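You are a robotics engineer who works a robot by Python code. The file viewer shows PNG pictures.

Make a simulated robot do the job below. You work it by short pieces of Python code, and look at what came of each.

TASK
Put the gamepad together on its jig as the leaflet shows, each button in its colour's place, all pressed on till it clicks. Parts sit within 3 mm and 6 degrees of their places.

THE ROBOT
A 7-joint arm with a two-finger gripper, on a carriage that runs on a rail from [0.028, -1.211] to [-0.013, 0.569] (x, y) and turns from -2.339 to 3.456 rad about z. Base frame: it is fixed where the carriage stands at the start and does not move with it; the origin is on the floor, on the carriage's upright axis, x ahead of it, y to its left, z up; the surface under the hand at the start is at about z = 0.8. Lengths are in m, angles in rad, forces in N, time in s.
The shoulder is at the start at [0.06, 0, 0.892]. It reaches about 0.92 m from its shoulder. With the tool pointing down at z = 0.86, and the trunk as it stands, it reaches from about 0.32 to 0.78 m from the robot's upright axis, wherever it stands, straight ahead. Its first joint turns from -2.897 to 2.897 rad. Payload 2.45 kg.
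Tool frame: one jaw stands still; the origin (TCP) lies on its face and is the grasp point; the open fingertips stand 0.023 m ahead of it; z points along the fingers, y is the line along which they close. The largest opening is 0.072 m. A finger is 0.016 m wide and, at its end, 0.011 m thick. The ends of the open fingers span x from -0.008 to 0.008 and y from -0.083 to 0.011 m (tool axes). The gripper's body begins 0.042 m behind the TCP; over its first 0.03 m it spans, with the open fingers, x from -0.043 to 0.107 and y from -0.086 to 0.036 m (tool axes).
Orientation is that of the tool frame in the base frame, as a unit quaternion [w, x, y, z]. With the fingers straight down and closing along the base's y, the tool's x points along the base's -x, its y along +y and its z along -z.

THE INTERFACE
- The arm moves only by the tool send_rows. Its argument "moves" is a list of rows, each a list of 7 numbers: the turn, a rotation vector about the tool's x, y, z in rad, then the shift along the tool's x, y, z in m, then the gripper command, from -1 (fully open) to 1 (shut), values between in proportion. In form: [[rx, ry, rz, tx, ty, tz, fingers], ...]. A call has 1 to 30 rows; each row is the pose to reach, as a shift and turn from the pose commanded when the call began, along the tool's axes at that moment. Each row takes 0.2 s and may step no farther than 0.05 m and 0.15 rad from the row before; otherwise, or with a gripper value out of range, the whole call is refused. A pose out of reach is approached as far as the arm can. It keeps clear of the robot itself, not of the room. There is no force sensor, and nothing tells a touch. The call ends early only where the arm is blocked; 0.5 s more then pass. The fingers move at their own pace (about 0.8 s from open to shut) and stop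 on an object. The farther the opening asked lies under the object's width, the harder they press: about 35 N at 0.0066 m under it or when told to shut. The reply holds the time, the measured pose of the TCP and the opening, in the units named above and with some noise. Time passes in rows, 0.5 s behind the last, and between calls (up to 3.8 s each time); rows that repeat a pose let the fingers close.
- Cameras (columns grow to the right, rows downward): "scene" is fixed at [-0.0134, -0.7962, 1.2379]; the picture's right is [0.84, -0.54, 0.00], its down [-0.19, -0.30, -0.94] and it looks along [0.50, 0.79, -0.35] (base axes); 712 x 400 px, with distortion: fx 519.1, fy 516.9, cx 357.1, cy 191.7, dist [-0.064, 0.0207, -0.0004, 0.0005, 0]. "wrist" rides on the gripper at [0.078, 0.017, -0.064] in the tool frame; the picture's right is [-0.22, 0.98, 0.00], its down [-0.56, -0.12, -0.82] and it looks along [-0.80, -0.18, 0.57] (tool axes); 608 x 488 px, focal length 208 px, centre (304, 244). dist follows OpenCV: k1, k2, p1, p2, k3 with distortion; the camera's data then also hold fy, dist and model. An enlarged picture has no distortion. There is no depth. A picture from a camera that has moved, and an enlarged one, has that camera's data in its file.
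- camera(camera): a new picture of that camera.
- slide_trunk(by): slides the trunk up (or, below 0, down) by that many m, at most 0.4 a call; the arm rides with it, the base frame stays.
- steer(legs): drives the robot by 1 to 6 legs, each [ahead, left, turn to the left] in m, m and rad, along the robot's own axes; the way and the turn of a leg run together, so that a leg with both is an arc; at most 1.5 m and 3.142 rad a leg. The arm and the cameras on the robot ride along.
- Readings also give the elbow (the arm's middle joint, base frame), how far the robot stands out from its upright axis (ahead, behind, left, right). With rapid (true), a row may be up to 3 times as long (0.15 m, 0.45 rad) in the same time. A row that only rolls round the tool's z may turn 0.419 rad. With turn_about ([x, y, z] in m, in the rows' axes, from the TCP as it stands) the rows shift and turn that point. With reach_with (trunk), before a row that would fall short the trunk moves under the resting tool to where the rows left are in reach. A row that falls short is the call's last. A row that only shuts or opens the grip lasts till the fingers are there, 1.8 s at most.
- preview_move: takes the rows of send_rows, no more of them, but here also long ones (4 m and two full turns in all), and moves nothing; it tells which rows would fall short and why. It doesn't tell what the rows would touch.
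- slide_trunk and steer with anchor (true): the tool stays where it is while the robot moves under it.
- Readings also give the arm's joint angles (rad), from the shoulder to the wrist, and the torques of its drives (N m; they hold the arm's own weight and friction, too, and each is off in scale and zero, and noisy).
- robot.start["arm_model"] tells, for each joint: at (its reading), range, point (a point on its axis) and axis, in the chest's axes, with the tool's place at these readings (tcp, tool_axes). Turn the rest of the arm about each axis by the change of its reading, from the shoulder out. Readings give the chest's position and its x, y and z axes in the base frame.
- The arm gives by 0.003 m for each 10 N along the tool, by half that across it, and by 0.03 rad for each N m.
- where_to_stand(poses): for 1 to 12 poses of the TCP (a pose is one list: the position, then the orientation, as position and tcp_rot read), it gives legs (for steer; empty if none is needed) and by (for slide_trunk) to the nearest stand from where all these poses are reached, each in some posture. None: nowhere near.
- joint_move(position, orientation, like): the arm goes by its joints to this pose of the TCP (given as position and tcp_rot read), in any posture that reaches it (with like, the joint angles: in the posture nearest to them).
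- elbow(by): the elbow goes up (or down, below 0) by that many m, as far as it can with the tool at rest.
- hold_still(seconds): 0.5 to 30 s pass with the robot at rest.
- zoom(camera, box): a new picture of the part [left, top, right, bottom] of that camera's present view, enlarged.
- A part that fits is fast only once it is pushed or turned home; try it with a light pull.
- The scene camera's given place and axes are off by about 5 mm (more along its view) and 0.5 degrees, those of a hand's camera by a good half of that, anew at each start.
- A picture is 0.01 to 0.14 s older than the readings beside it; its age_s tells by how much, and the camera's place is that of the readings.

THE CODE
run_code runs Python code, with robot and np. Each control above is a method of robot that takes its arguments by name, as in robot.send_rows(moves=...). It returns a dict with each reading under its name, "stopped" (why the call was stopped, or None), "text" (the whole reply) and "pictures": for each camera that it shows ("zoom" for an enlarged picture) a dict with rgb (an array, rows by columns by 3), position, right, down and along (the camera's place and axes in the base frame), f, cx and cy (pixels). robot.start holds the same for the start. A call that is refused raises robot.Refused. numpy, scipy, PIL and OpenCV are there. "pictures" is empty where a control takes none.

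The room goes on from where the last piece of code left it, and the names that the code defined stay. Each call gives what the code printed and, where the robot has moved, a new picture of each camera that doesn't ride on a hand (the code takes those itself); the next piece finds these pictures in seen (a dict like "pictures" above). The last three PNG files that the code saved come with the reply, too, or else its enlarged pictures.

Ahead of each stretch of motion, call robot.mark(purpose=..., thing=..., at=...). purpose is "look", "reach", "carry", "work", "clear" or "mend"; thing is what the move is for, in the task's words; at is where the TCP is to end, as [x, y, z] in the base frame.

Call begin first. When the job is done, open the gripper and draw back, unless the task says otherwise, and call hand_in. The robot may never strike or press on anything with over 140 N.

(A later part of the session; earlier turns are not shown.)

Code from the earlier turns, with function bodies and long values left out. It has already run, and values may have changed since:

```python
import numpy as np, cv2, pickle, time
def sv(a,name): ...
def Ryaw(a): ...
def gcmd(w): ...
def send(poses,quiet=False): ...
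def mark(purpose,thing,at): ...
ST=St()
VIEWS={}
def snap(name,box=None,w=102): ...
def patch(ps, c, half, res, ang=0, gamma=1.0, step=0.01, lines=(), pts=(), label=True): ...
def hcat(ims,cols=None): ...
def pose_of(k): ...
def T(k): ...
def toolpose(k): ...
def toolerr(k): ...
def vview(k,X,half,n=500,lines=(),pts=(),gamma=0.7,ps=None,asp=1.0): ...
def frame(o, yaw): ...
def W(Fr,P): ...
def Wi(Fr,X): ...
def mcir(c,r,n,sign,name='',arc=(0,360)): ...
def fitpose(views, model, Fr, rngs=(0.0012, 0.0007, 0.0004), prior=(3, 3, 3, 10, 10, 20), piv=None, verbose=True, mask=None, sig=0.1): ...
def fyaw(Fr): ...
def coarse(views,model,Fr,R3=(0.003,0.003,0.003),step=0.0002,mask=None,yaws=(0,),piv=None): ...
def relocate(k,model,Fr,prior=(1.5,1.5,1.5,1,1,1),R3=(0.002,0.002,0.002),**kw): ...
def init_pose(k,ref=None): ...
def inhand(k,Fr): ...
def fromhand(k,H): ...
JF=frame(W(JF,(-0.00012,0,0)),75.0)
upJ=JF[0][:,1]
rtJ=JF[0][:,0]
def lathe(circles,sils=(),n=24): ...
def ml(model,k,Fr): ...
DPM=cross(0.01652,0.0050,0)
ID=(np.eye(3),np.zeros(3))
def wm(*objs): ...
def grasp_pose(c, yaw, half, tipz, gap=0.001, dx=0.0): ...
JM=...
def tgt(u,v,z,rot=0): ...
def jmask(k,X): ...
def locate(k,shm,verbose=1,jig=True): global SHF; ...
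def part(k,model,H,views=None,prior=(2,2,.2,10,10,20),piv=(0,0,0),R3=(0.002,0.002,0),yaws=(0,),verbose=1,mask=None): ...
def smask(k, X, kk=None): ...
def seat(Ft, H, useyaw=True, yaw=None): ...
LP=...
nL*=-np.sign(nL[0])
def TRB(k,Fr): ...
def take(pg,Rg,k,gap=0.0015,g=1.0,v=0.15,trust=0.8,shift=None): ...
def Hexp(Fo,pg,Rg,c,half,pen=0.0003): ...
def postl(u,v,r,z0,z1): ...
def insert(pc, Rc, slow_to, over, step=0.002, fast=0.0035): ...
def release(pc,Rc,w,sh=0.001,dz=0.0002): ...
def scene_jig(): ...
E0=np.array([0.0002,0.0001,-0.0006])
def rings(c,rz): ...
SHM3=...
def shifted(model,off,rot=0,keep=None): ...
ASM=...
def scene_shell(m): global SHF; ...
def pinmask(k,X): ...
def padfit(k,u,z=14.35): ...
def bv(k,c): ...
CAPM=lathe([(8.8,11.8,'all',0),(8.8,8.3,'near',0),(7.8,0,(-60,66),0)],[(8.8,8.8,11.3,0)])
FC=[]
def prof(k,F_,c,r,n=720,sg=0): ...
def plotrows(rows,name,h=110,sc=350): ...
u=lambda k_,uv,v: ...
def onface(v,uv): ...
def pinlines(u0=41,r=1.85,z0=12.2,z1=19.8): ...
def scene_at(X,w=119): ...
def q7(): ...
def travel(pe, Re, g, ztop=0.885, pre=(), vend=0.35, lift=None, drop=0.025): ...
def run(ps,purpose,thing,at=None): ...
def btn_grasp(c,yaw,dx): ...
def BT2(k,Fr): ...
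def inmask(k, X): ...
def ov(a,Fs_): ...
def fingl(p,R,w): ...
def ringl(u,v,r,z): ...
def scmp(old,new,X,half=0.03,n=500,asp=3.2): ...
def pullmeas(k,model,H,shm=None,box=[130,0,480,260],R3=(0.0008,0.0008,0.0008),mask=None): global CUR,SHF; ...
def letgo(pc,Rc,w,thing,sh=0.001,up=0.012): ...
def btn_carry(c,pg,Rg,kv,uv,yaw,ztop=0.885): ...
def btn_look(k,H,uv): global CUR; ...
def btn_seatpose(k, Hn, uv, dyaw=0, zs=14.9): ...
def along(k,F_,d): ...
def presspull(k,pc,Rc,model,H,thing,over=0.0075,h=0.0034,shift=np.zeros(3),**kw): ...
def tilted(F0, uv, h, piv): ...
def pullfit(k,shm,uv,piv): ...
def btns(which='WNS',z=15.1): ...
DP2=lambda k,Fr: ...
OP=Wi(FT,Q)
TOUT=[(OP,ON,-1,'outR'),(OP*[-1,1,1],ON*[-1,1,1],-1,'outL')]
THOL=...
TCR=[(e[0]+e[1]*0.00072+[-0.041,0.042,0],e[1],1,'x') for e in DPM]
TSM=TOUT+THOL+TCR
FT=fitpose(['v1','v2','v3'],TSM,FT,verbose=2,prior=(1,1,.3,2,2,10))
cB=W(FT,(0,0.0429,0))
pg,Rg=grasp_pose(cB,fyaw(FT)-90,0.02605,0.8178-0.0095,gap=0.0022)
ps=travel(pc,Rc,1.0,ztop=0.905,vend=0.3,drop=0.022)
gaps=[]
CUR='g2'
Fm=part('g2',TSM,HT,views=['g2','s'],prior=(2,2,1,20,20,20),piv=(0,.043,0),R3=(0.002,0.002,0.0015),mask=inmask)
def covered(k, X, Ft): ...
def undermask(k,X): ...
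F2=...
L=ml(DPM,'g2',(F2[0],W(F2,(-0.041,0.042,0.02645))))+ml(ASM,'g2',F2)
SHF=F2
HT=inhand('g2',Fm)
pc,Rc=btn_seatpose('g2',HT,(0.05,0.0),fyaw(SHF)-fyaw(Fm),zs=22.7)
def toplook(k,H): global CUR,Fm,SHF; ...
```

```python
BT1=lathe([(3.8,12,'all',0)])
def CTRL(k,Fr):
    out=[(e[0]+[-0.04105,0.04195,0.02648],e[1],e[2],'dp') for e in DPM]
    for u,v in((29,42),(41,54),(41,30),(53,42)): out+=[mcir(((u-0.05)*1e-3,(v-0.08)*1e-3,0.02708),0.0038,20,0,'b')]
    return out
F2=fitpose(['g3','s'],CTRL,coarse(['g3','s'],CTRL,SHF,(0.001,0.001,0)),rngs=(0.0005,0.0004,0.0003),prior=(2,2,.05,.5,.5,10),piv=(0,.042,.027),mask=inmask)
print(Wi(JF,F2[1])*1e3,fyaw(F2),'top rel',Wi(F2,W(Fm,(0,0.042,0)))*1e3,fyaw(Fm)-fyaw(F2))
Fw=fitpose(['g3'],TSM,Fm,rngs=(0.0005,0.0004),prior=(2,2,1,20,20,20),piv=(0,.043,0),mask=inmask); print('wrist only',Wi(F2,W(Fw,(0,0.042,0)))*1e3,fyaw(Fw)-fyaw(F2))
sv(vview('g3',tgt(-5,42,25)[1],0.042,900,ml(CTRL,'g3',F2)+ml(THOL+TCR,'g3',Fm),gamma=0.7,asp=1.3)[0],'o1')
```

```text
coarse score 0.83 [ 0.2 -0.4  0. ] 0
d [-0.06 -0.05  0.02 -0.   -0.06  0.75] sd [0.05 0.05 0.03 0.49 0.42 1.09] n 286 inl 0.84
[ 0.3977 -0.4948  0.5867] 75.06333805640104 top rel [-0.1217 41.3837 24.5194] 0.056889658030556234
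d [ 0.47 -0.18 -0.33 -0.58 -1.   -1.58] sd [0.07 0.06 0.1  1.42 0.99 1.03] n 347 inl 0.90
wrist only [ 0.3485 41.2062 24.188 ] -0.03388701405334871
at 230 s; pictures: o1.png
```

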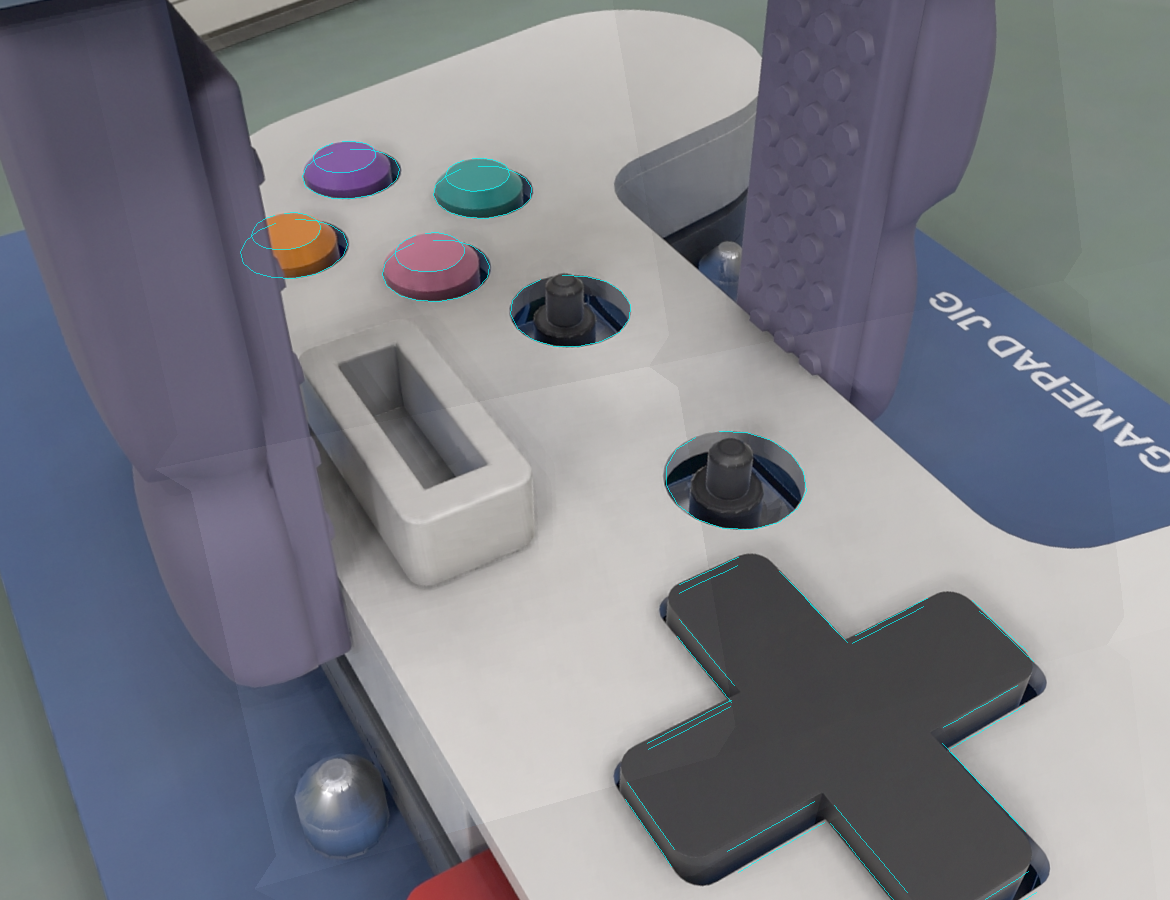

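```python
SHF=frame((F2[1][0],F2[1][1],SHF[1][2]),fyaw(F2)); old_s=VIEWS['s']['tiles']
pc=ST.p+0.00065*upJ+[0,0,-0.0018]; Rc=ST.R
mark('work','top shell',pc)
send([(pc+[0,0,z],Rc,1.0) for z in (0.0014,0.0,-0.003,-0.0065,-0.0095,-0.0095)])
snap('g4',[60,0,580,300]); tq_=ST.last['joint torques']; pr_s=scene_jig()
sv(vview('s',tgt(0,30,15)[1],0.032,600,asp=3.1)[0],'o1')
p1=pc+0.0003*upJ-0.0003*rtJ
send([(pc-[0,0,0.003],Rc,1.0),(pc+[0,0,0.001],Rc,1.0),(p1+[0,0,0.003],Rc,1.0),(p1+[0,0,0.003],Rc,1.0)])
scene_jig()
sv(vview('s',tgt(0,30,15)[1],0.032,600,asp=3.1)[0],'o2')
sv(scmp(pr_s,VIEWS['s']['tiles'],tgt(0,30,15)[1],0.032,600,asp=3.1),'o3')
```

```text
t 231.3 rows 6 cmd [0.4532 0.2909 0.8345] err mm [ 0.7 -1.2 11.2] mrad [-2.   0.3  3.3] w 0.0509 tq [0.19, -10.27, 0.93, -0.78, 0.19, -0.27, -0.1]
g4 cam in cmd tool: [ 77.58  17.61 -75.47] rot [ 3.31 -0.03 -3.67] age 0.092
t 232.2 rows 4 cmd [0.453  0.2913 0.847 ] err mm [ 0.  -1.3 -1.7] mrad [-0.3 -2.   3.3] w 0.0509 tq [0.35, -23.5, 2.4, -5.42, 0.15, 0.18, 0.02]
at 232 s; pictures: scene, o1.png, o2.png, o3.png
```

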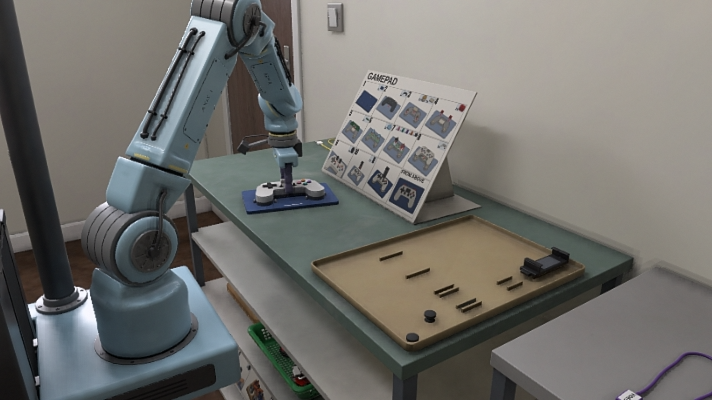

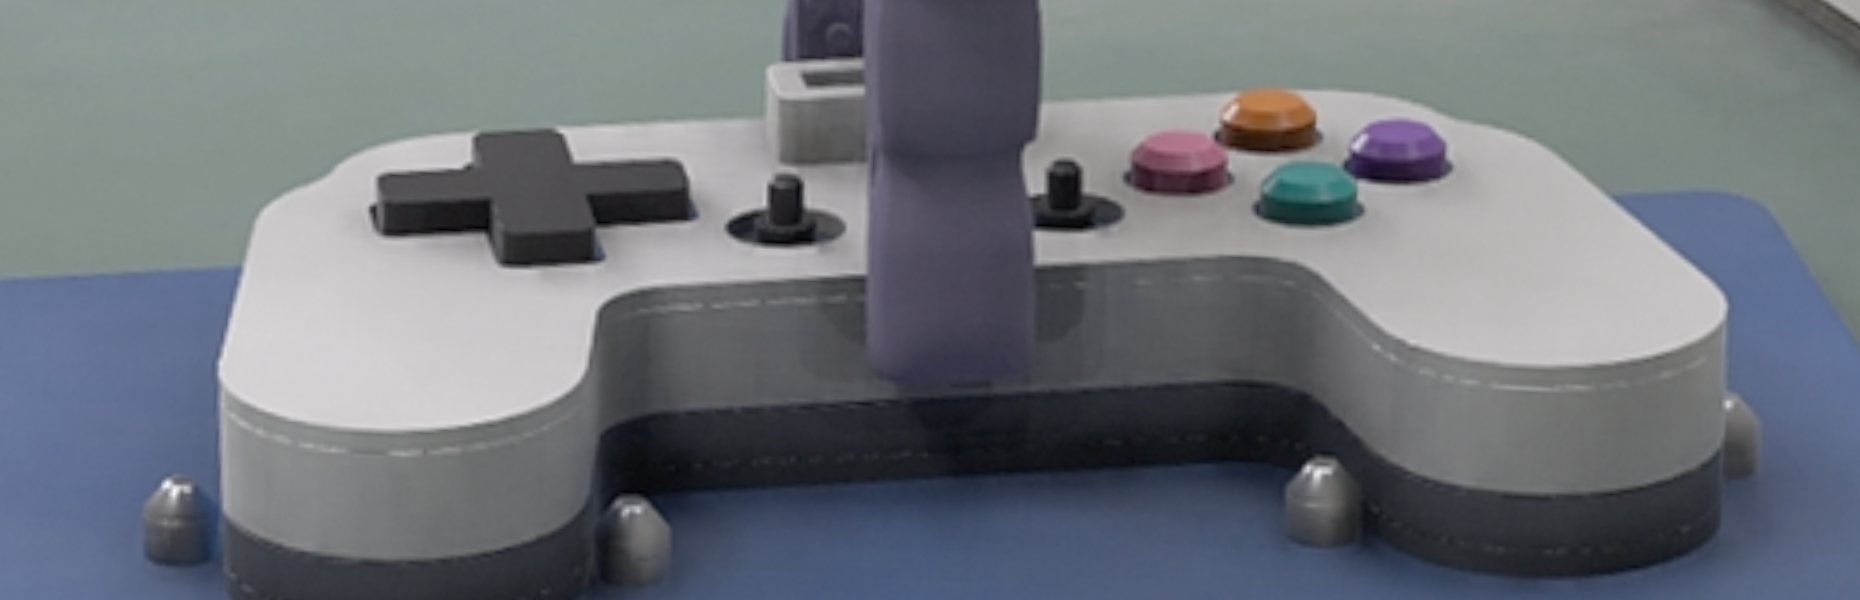

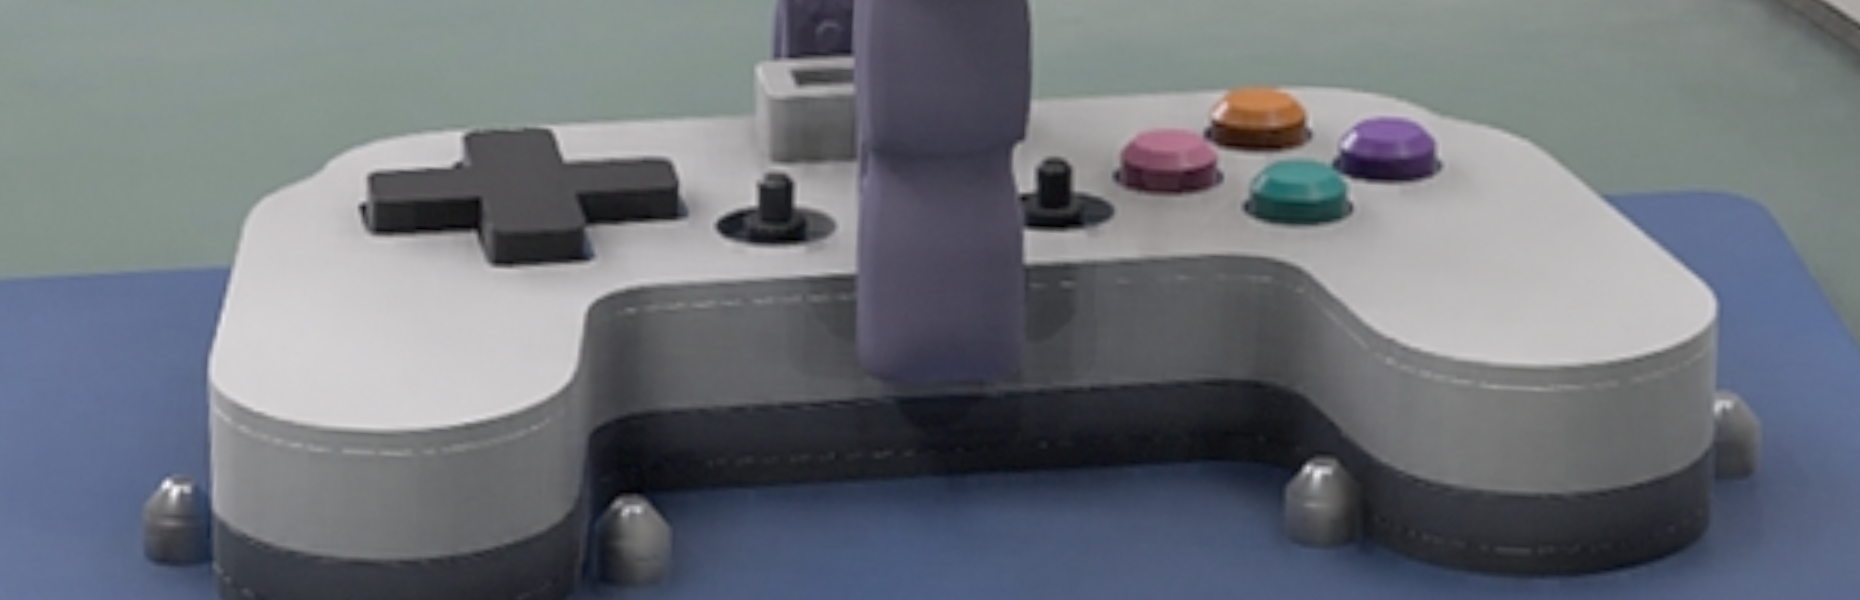

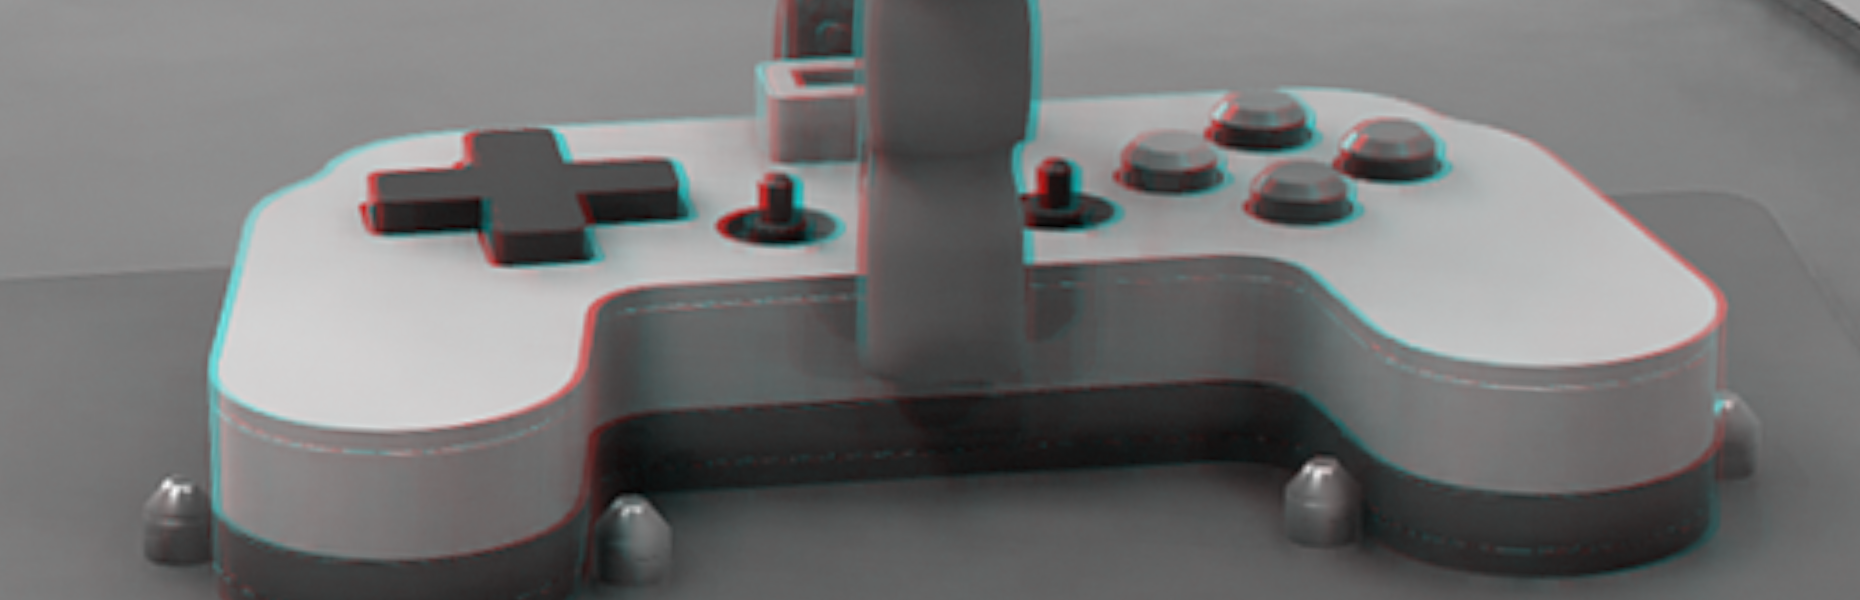

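```python
send([(ST.p+[0,0,0.0023],Rc,1.0)]*2)
snap('g5',[60,0,580,300]); CUR='g5'; init_pose('g5'); scene_jig()
relocate('g5',wm((JM,JF)),ID,mask=jmask,R3=(0.002,0.002,0.002),prior=(1,1,1,.8,.8,.8),verbose=0); print(toolerr('g5'))
Fm=part('g5',TSM,HT,views=['g5','s'],prior=(2,2,1,20,20,20),piv=(0,.043,0),R3=(0.001,0.001,0.0015),mask=inmask)
F2=(Fm[0],W(Fm,(0,0,-0.0235)))
F2=fitpose(['g5','s'],CTRL,coarse(['g5','s'],CTRL,F2,(0.001,0.001,0.002)),rngs=(0.0005,0.0004,0.0003),prior=(2,2,2,10,10,10),piv=(0,.042,.027),mask=inmask)
print(Wi(JF,F2[1])*1e3,fyaw(F2),'top rel',Wi(F2,W(Fm,(0,0.042,0)))*1e3,fyaw(Fm)-fyaw(F2))
sv(vview('s',tgt(0,30,15)[1],0.032,600,asp=3.1)[0],'o2')
sv(scmp(pr_s,VIEWS['s']['tiles'],tgt(0,30,15)[1],0.032,600,asp=3.1),'o3')
```

```text
t 232.7 rows 2 cmd [0.453  0.2913 0.8493] err mm [-1.1 -1.2 -1. ] mrad [0.  0.  3.3] w 0.0509 tq [0.21, -23.13, 2.15, -5.82, 0.05, 0.3, -0.03]
g5 cam in cmd tool: [ 78.09  16.88 -63.17] rot [-0.54 -1.95 -3.33] age 0.093
coarse score 0.47 [0.  0.2 1.2] 0
(array([ 0.0758, -0.0094, -1.8236]), array([ 0.0547, -1.938 ,  3.4434]))
coarse score 0.67 [ 0.2 -0.2 -0.3] 0
d [-0.09  0.06  0.09 -0.08  2.58 -1.19] sd [0.04 0.04 0.03 0.76 0.47 0.89] n 723 inl 0.79
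part in shell [-0.9718  0.4678 25.4817] yaw 0.05 tilt [-2.  -2.6] in hand [ -0.2421 -68.398   13.9667] was [ -0.1783 -68.2624  13.7622] tip [-1.3477 68.8702 16.4857]
coarse score 0.70 [0.4 0.  0.4] 0
d [-0.17  0.01  0.17 -0.01  0.05 -0.28] sd [0.06 0.05 0.03 3.17 0.78 1.16] n 280 inl 0.84
[-0.3141  0.0463  3.1114] 75.09479798377605 top rel [-0.228  41.9861 22.9348] 0.01620669582678147
at 233 s; pictures: scene, o2.png, o3.png
```

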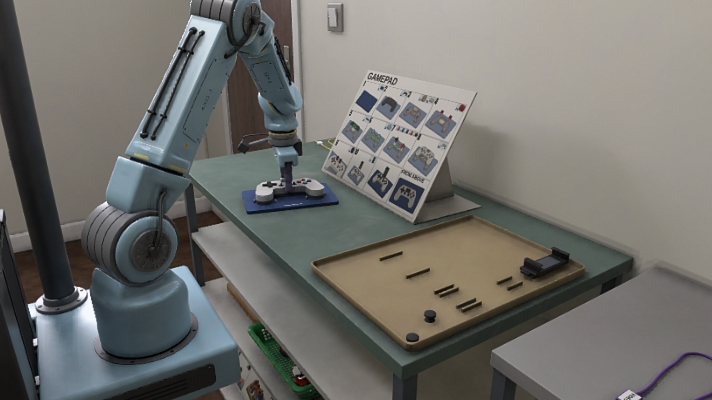

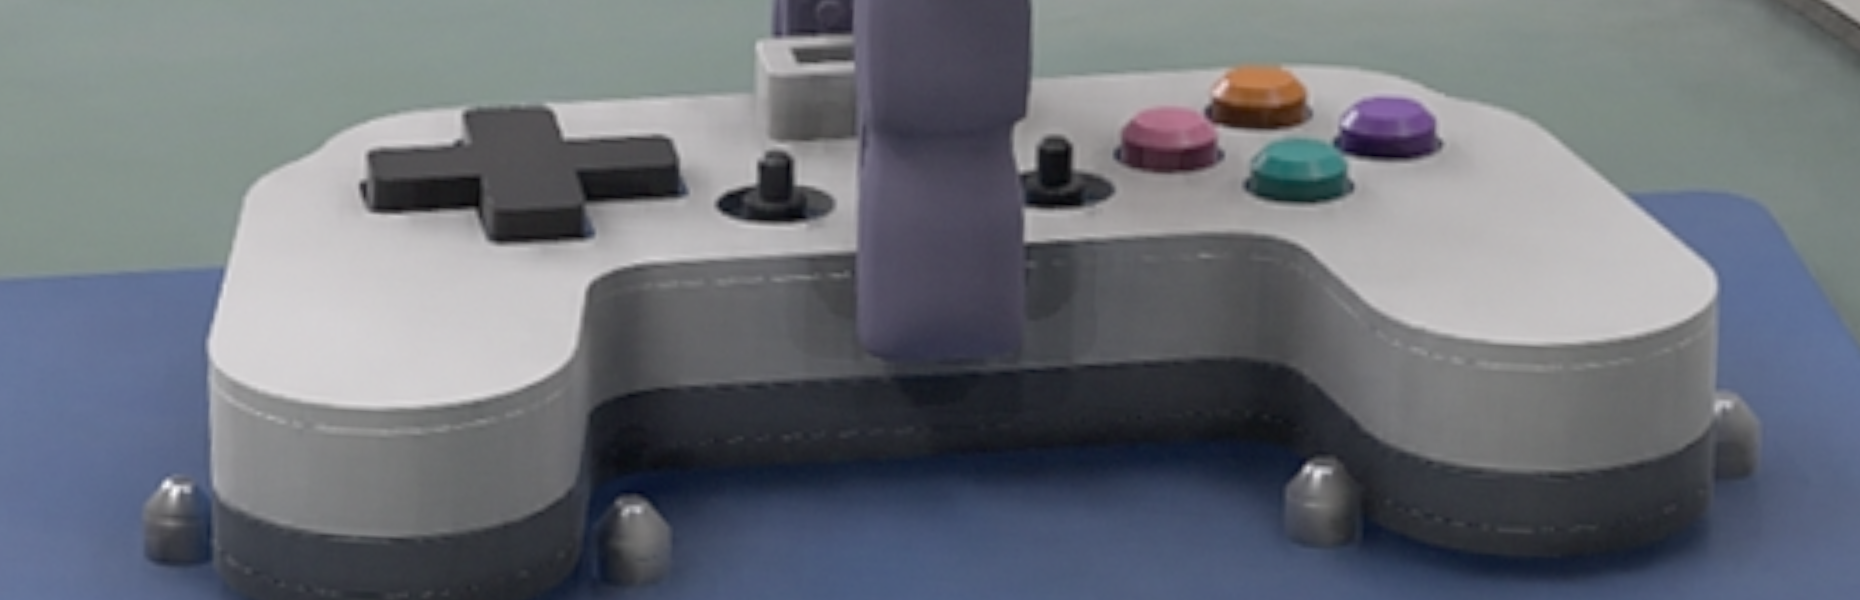

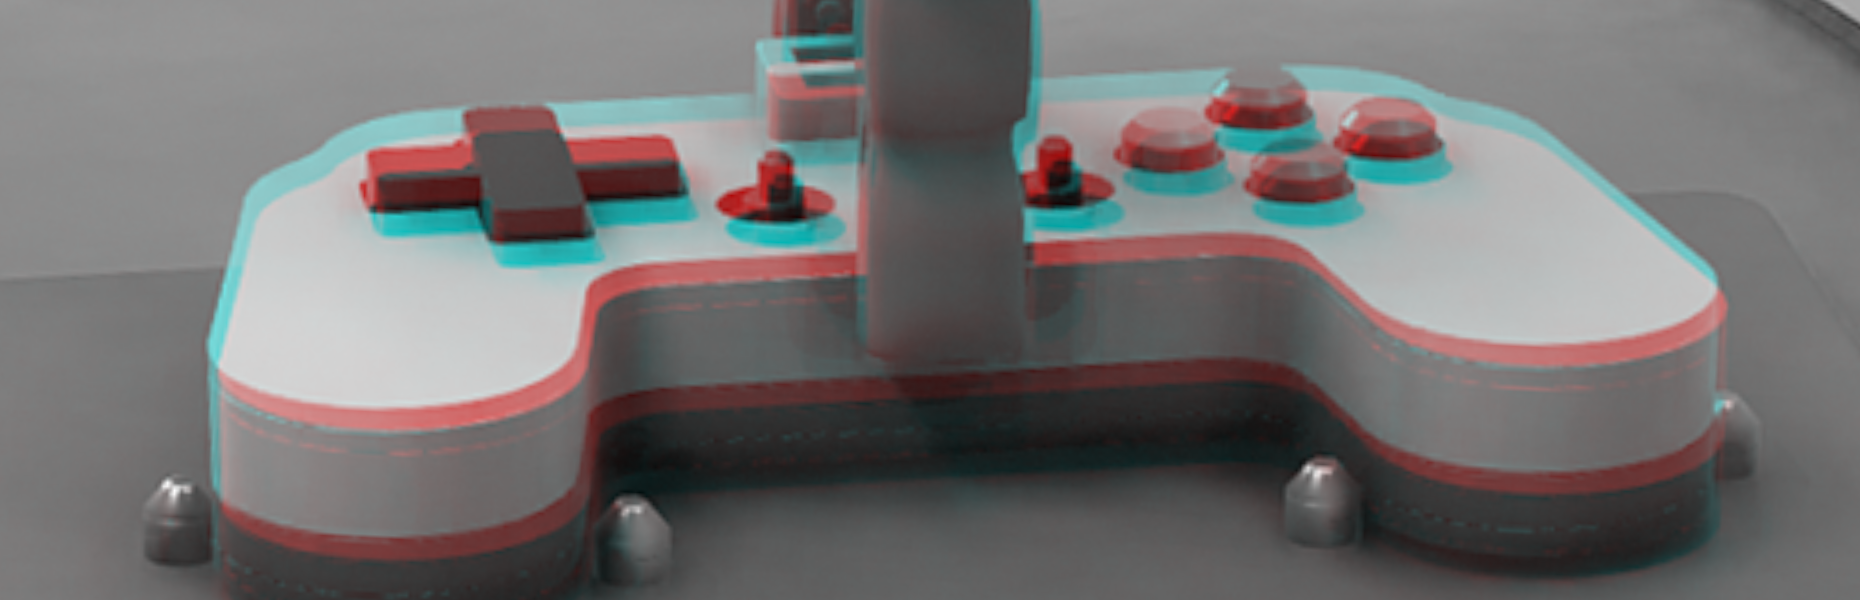

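```python
SHF=frame((F2[1][0],F2[1][1],SHF[1][2]),fyaw(F2)); Ftop=Fm; keep_s=VIEWS['s']['tiles']
VIEWS['s']['tiles']=[scene_at([0.36,-0.335,0.81]),scene_at([0.38,-0.31,0.81])]
c1=FC[1][1]
ims=[patch(T(k),np.array([c1[0],c1[1],0.813]),0.03,0.0001,gamma=0.8) for k in('b1','s')]
ims.append(patch(T('b1'),np.array([c1[0],c1[1],0.8033]),0.03,0.0001,gamma=0.8))
sv(hcat(ims),'o1')
sv(hcat([vview(k,c1+[0,0,0.008],0.028,800,gamma=0.8)[0] for k in('b1','s')]),'o2')
print([k for k in VIEWS])
```

```text
['v0', 'v1', 'v2', 's', 'v2b', 'v3', 'v4', 'v5', 'v6', 'v7', 'v8', 'm1', 'm2', 'm3', 'm4', 'm5', 'm6', 'm7', 'm8', 'b1', 'b2', 'b3', 'b4', 'b5', 'b6', 'b7', 'b8', 'b9', 'b10', 'b11', 'b12', 't1', 't2', 't3', 't4', 't5', 't6', 't7', 'p1', 'p2', 'p3', 'p4', 'p5', 'a1', 'a2', 'a3', 'a4', 'a5', 'a6', 'a7', 'a8', 'a9', 'a10', 'a11', 'a12', 'a13', 'a14', 'c1', 'c2', 'c3', 'c4', 'd1', 'd2', 'd3', 'd4', 'e1', 'e2', 'e3', 'e4', 'f1', 'f2', 'f3', 'f4', 'g1', 'g2', 'g3', 'g4', 'g5']
at 233 s; pictures: o1.png, o2.png
```

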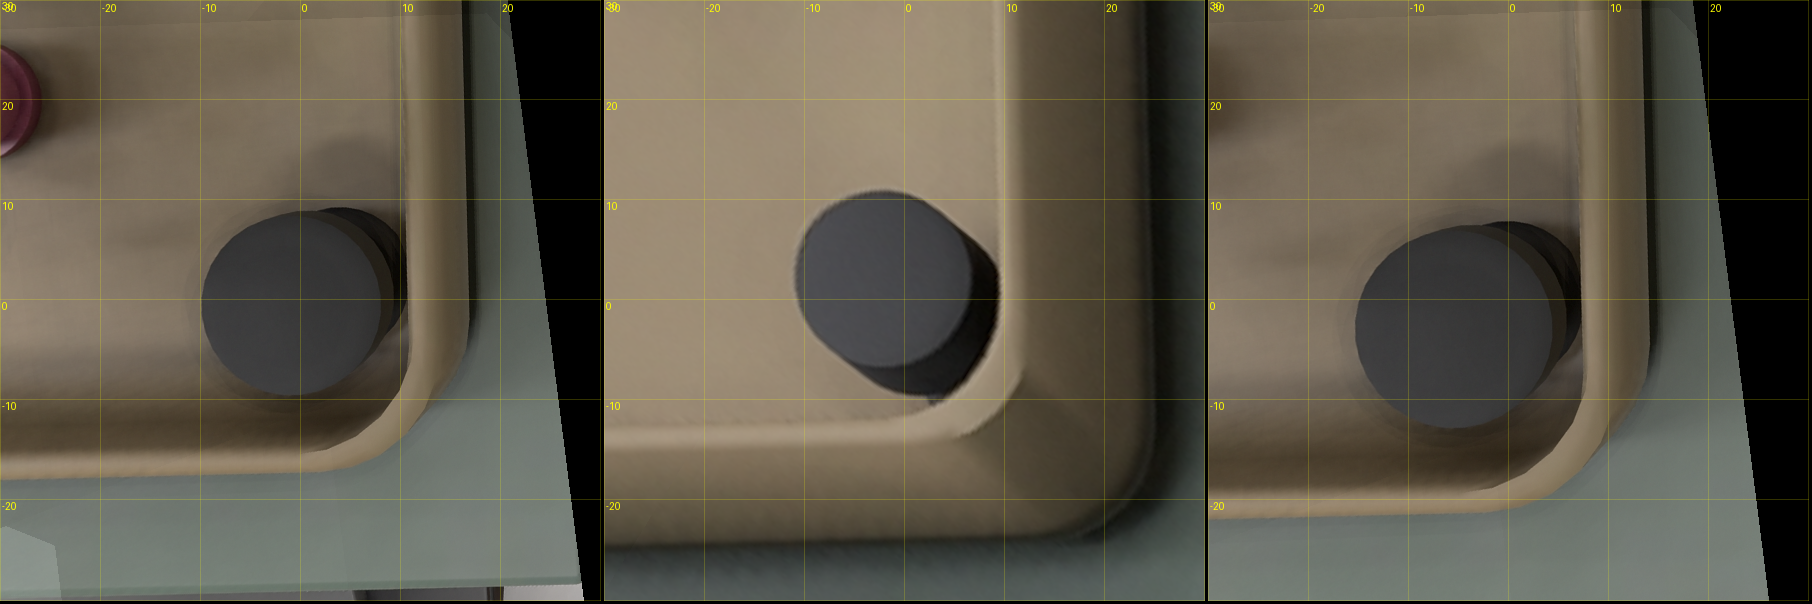

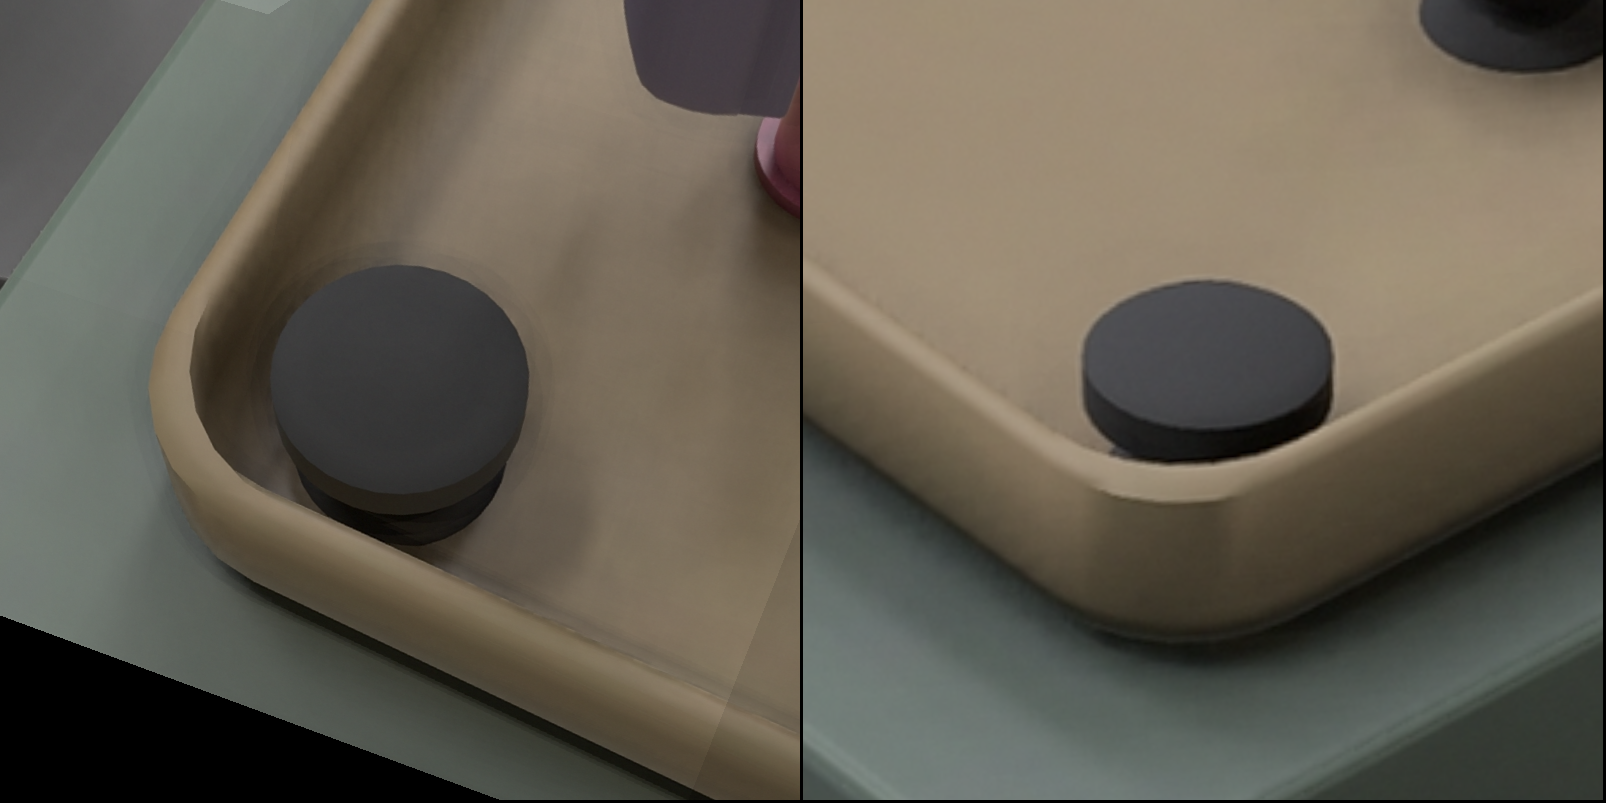

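```python
VIEWS['s']['tiles']=keep_s
TOPS=[(e[0]+[-0.0001,0,0.02293],e[1],e[2],e[3]) for e in TOUT+THOL[:2]]
TOPM=TOPS+CTRL('s',None)
pdn=ST.p+[0,0,-0.0036]+0.0003*rtJ
ps=[(ST.p+[0,0,-0.002]+0.0003*rtJ,Rc,1.0)]+release(pdn,Rc,0.059,sh=0.0012,dz=0)[1:]
mark('clear','top shell',ps[-1][0]); send(ps)
def cap_grasp(Fc,yaw): return grasp_pose(Fc[1],yaw,0.0088,Fc[1][2]+0.0063,gap=0.002)
pg,Rg=cap_grasp(FC[0],20)
ps=travel(pg-E0+[0,0,0.0115],Rg,gcmd(0.025),ztop=0.888,drop=0.016)
run(ps,'reach','stick cap',pg); print(q7())
snap('h1',[100,0,540,320]); init_pose('h1'); print(toolerr('h1'))
relocate('h1',wm((CAPM,FC[0]),(CAPM,FC[1])),ID,prior=(1,1,.7,.6,.6,1),R3=(0.002,0.002,0.001)); print(toolerr('h1'))
scene_shell(TOPM)
sv(vview('h1',(FC[0][1]+FC[1][1])/2,0.05,900,ml(CAPM,'h1',FC[0])+ml(CAPM,'h1',FC[1]),gamma=0.8,asp=1.4)[0],'o1')
sv(vview('s',tgt(0,30,15)[1],0.032,600,ml(TOPM,'s',SHF),asp=3.1)[0],'o2')
```

```text
t 234.2 rows 4 cmd [0.4536 0.2924 0.8457] err mm [-1.  -0.1 -0.4] mrad [0.  0.  1.3] w 0.0588 tq [0.93, -22.78, 1.81, -5.11, 0.01, 0.14, -0.06]
t 238.5 rows 21 cmd [ 0.4027 -0.3052  0.8447] err mm [-0.4 -1.9  0.2] mrad [ 2.3 -1.6  0.6] w 0.0247 tq [-0.39, -21.17, 0.8, -5.32, -0.02, -0.17, 0.04]
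[ 0.94  0.47  0.27  1.94 -0.4   0.88 -1.15]
h1 cam in cmd tool: [ 77.81  16.8  -63.88] rot [-2.11 -2.43 -1.52] age 0.098
(array([ 0.5699,  0.1243, -0.0468]), array([ 2.818 , -1.5604,  1.5177]))
coarse score 0.88 [ 0.2  0.4 -0.8] 0
d [-0.04  0.03 -0.02  0.04 -0.03 -0.39] sd [0.1  0.09 0.15 0.6  0.59 0.83] n 153 inl 0.95
(array([ 0.4024, -0.2762,  0.7702]), array([ 2.7792, -1.5312,  1.903 ]))
coarse score 0.93 [ 1.  -0.4  0. ] 0
shell [ 0.7191 -0.3686  0.5634] 75.21283718250903
at 239 s; pictures: scene, o1.png, o2.png
```

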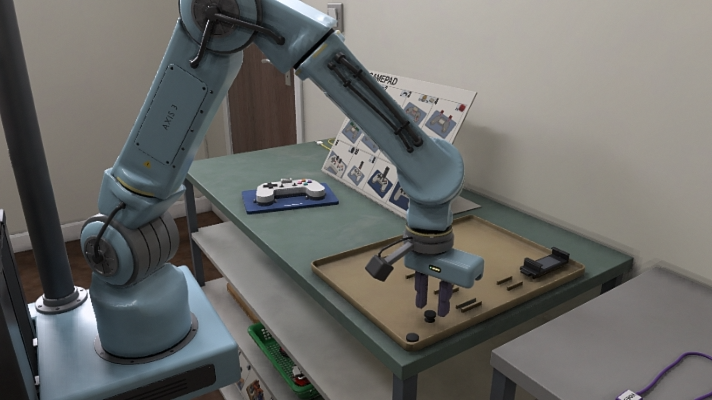

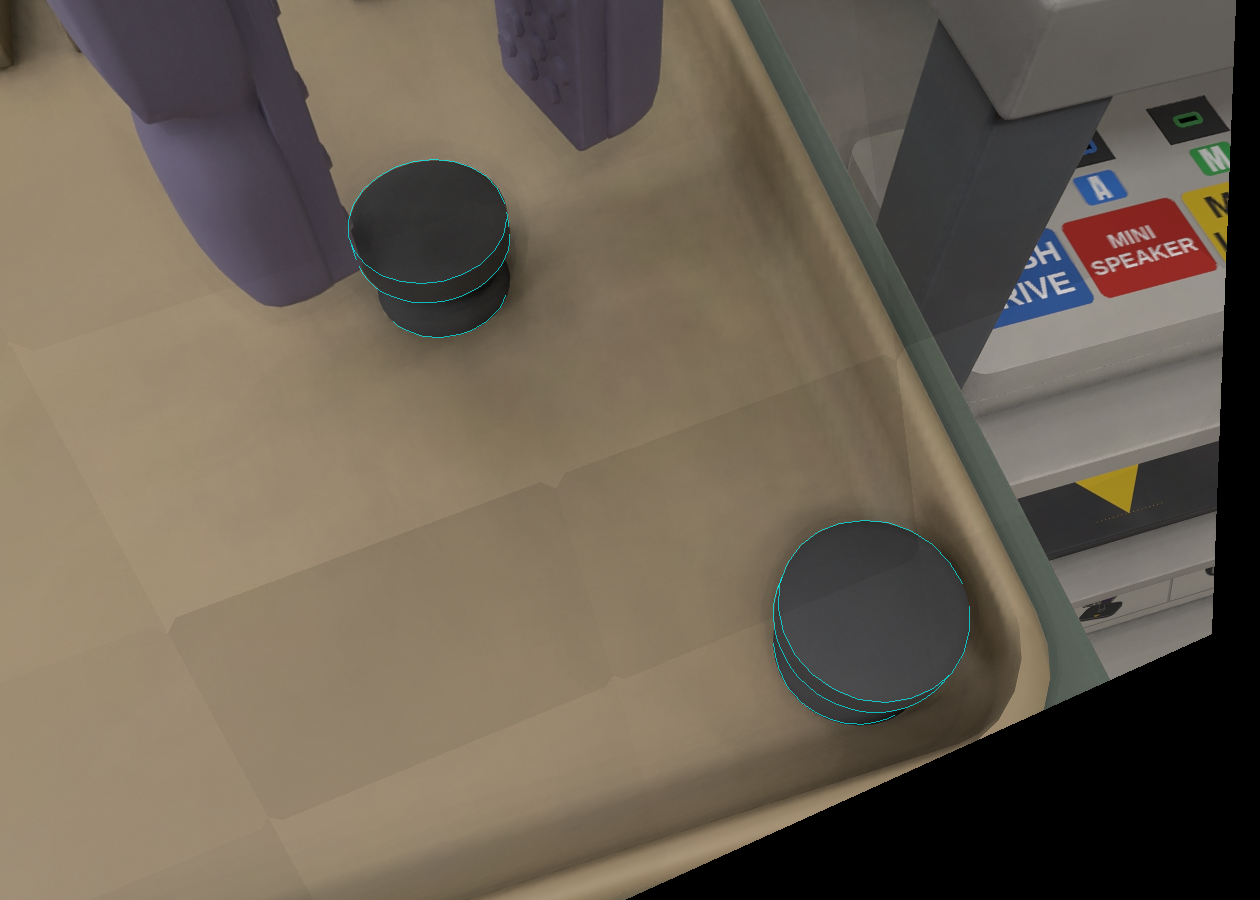

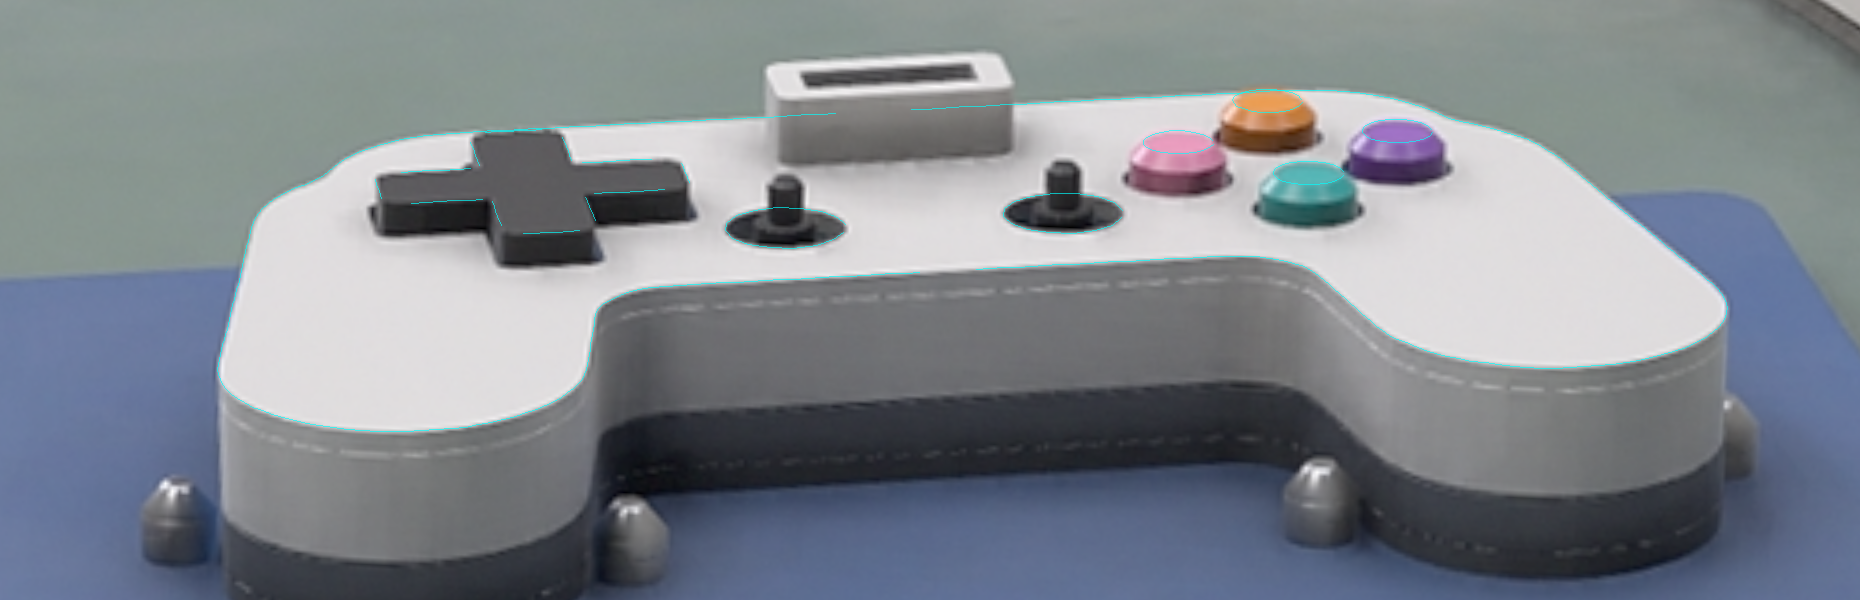

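```python
def cap_carry(Fc,pg,Rg,kv,uv,yaw,ztop=0.895):
    mark('reach','stick cap',pg); take(pg,Rg,kv,gap=0.002,shift=0.0013)
    print('width',ST.last['grip_width']); assert 0.014<ST.last['grip_width']<0.019
    H=Hexp(Fc,pg,Rg,Fc[1],0.0088,pen=0.0006)
    R=Ryaw(yaw); pc=tgt(*uv,32.0)[1]-R@H[1]-E0
    ps=travel(pc,R,1.0,ztop=ztop,vend=0.3,drop=0.018); run(ps+[ps[-1]],'carry','stick cap'); print(q7())
    return H
def cap_look(k,H,uv):
    global CUR
    snap(k,[100,0,520,280]); CUR=k; locate(k,TOPM,0)
    F_=coarse([k,'s'],CAPM,fromhand(k,H),(0.002,0.002,0.0016),mask=inmask)
    F_=fitpose([k,'s'],CAPM,F_,rngs=(0.0006,0.0004,0.0003),prior=(1,1,1,60,60,.1),piv=(0,0,.010),mask=inmask,verbose=2)
    p,R=toolpose(k)
    print('part',Wi(SHF,F_[1])*1e3,'tilt',np.round(SHF[0].T@F_[0][:,2]*1e3,1)[:2],'in hand',inhand(k,F_)[1]*1e3,'was',H[1]*1e3,'tip',Wi(SHF,p+R@[0,0,.023])*1e3)
    ex=[ringl(*uv,1.9,27.9),ringl(*uv,3.2,23.5),ringl(*uv,6.45,22.93)]
    sv(hcat([vview(q,tgt(*uv,31)[1],0.02,900,ml(CAPM,q,F_)+ex,gamma=0.55)[0] for q in(k,'s')]),'o1')
    return F_
HC=cap_carry(FC[0],pg,Rg,'h1',(-15,32.9),20)
Fm=cap_look('h2',HC,(-15,32.9))
```

```text
t 240.0 rows 4 cmd [ 0.4029 -0.3061  0.8321] err mm [-0.5 -0.5  0.2] mrad [ 2.3 -1.6  2.5] w 0.016 tq [0.15, -22.22, 1.19, -5.22, -0.03, -0.11, 0.0]
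width 0.016
t 244.3 rows 21 cmd [0.4279 0.2677 0.8699] err mm [-1.3 -1.7 -1.5] mrad [ 4.3 -1.3  0.6] w 0.016 tq [0.11, -20.46, 2.15, -5.39, -0.03, 0.22, -0.07]
[-0.21  0.45  0.54  1.94 -0.57  0.96  0.32]
h2 cam in cmd tool: [ 77.84  16.99 -61.88] rot [-1.91 -2.41 -2.03] age 0.103
coarse score 0.71 [0.8 0.6 0. ] 0
coarse score 0.87 [-0.2  0.   0. ] 0
err (array([-0.3927, -0.1884, -2.1406]), array([ 2.4717, -1.2059,  2.5936])) shell [ 0.6319 -0.4403  0.5617] 75.18
coarse score 0.65 [-0.2  0.2  1.6] 0
d [  0.01   0.02  -0.09   0.38 -11.92  -0.  ] sd [ 0.11  0.1   0.11 11.21 14.88  0.1 ] n 97 inl 0.91
   h2 c8.8_11.8 13 / 13 med -0.01 inl 0.92
   h2 c8.8_8.3 16 / 16 med 0.01 inl 0.94
   h2 c7.8_0.0 20 / 20 med -0.00 inl 0.95
   s c8.8_11.8 8 / 10 med -0.07 inl 0.75
   s c8.8_8.3 12 / 12 med 0.04 inl 0.92
   s c7.8_0.0 22 / 22 med -0.07 inl 1.00
   s s8.8_-1 6 / 6 med -0.12 inl 0.50
part [-15.1957  32.7431  31.9544] tilt [-4.   8.7] in hand [-0.2371 -8.215  27.7917] was [ 0.  -8.2 29.3] tip [-20.1008  39.3262  36.7613]
at 244 s; pictures: scene, o1.png
```

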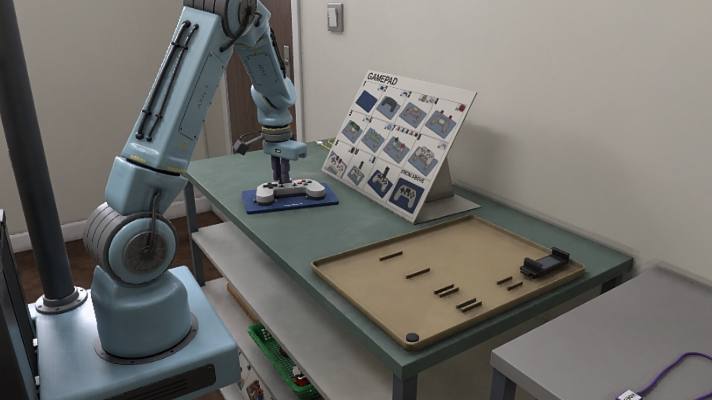

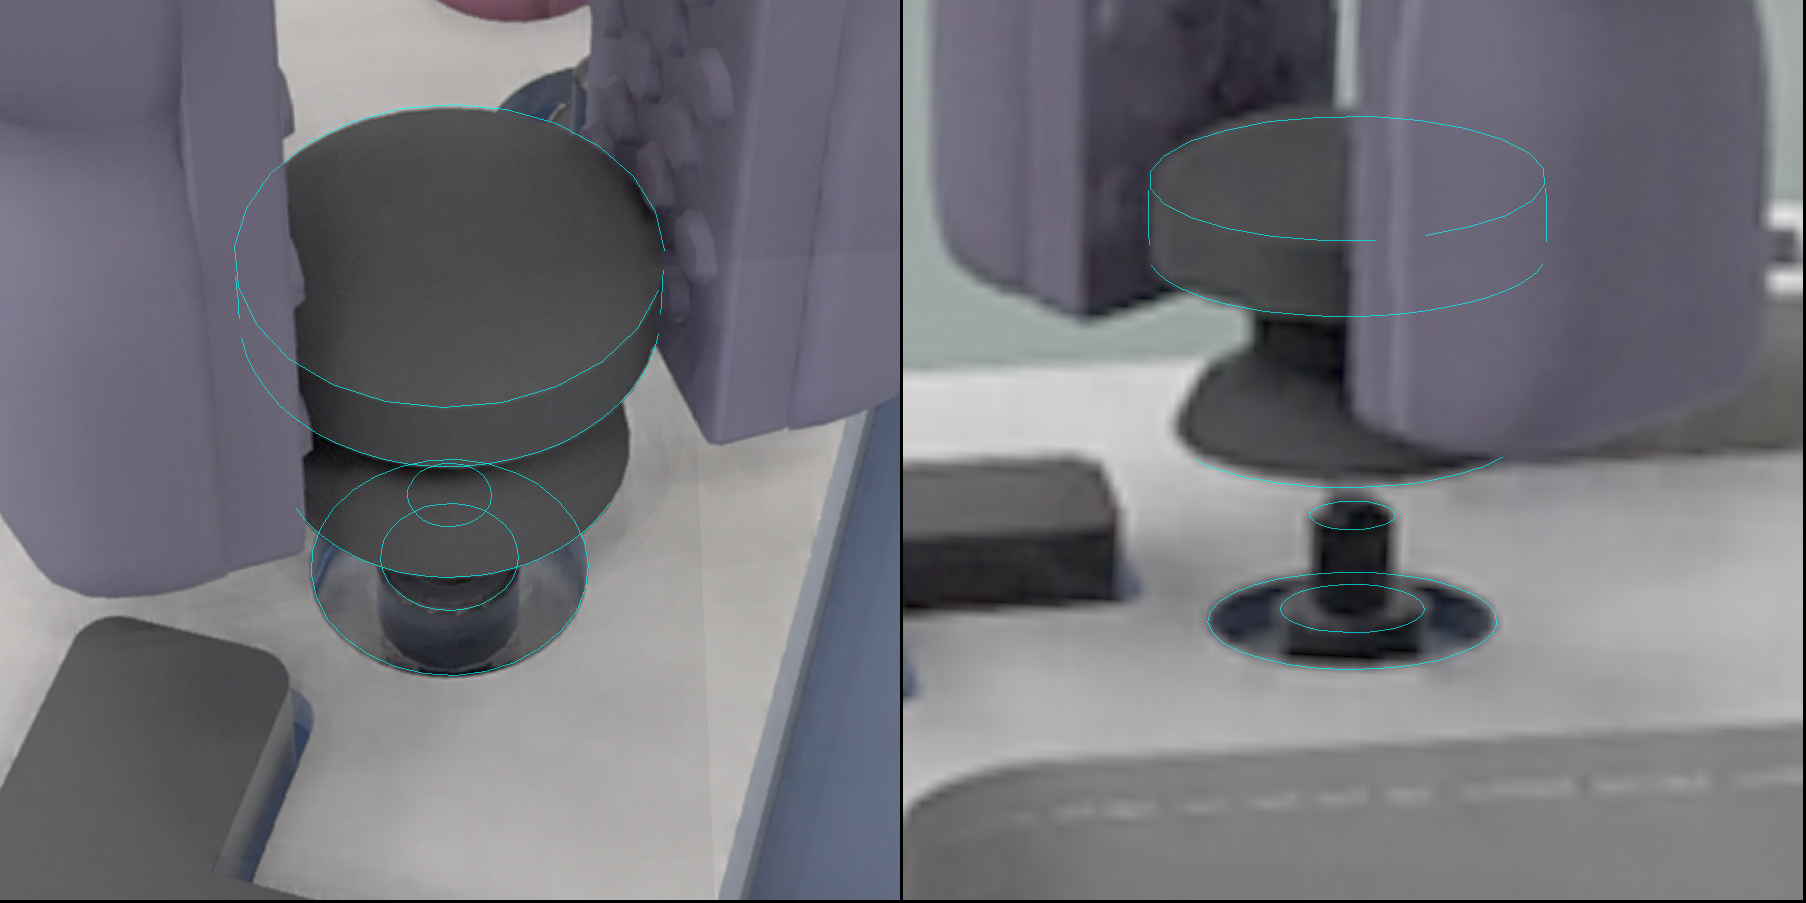

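```python
HC=inhand('h2',Fm)
pc,Rc=btn_seatpose('h2',HC,(-15,32.9),0,zs=23.5)
mark('carry','stick cap',pc)
send([(pc+[0,0,z],Rc,1.0) for z in (0.0068,0.0053,0.0039,0.0025,0.0012,0.0012)])
Fm=cap_look('h3',HC,(-15,32.9))
```

```text
t 245.9 rows 6 cmd [0.4281 0.2678 0.8627] err mm [-0.5 -0.6 -0.3] mrad [2.  0.3 2.6] w 0.016 tq [-0.19, -19.73, 1.94, -5.34, -0.07, -0.07, 0.03]
h3 cam in cmd tool: [ 77.66  16.71 -63.73] rot [-2.05 -1.85 -0.76] age 0.121
coarse score 0.68 [0.6 0.2 0.4] 0
coarse score 0.85 [0. 0. 0.] 0
err (array([-0.0101, -0.0776, -0.4562]), array([ 2.7101, -0.8868,  2.6022])) shell [ 0.707  -0.3643  0.5599] 75.12
coarse score 0.78 [0. 0. 0.] 0
d [-0.    0.06 -0.08 -0.93  2.41 -0.  ] sd [ 0.11  0.09  0.09 10.74 13.4   0.1 ] n 96 inl 0.98
   h3 c8.8_11.8 13 / 13 med -0.00 inl 1.00
   h3 c8.8_8.3 16 / 16 med 0.01 inl 0.94
   h3 c7.8_0.0 19 / 20 med 0.00 inl 1.00
   s c8.8_11.8 9 / 10 med -0.01 inl 1.00
   s c8.8_8.3 11 / 11 med 0.01 inl 1.00
   s c7.8_0.0 22 / 23 med -0.05 inl 1.00
   s s8.8_-1 6 / 6 med -0.08 inl 0.83
part [-14.7354  33.0542  26.3   ] tilt [-2.1  6.5] in hand [-0.2913 -8.2097 27.8753] was [-0.2371 -8.215  27.7917] tip [-19.6867  39.5959  31.1933]
at 246 s; pictures: scene, o1.png
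```

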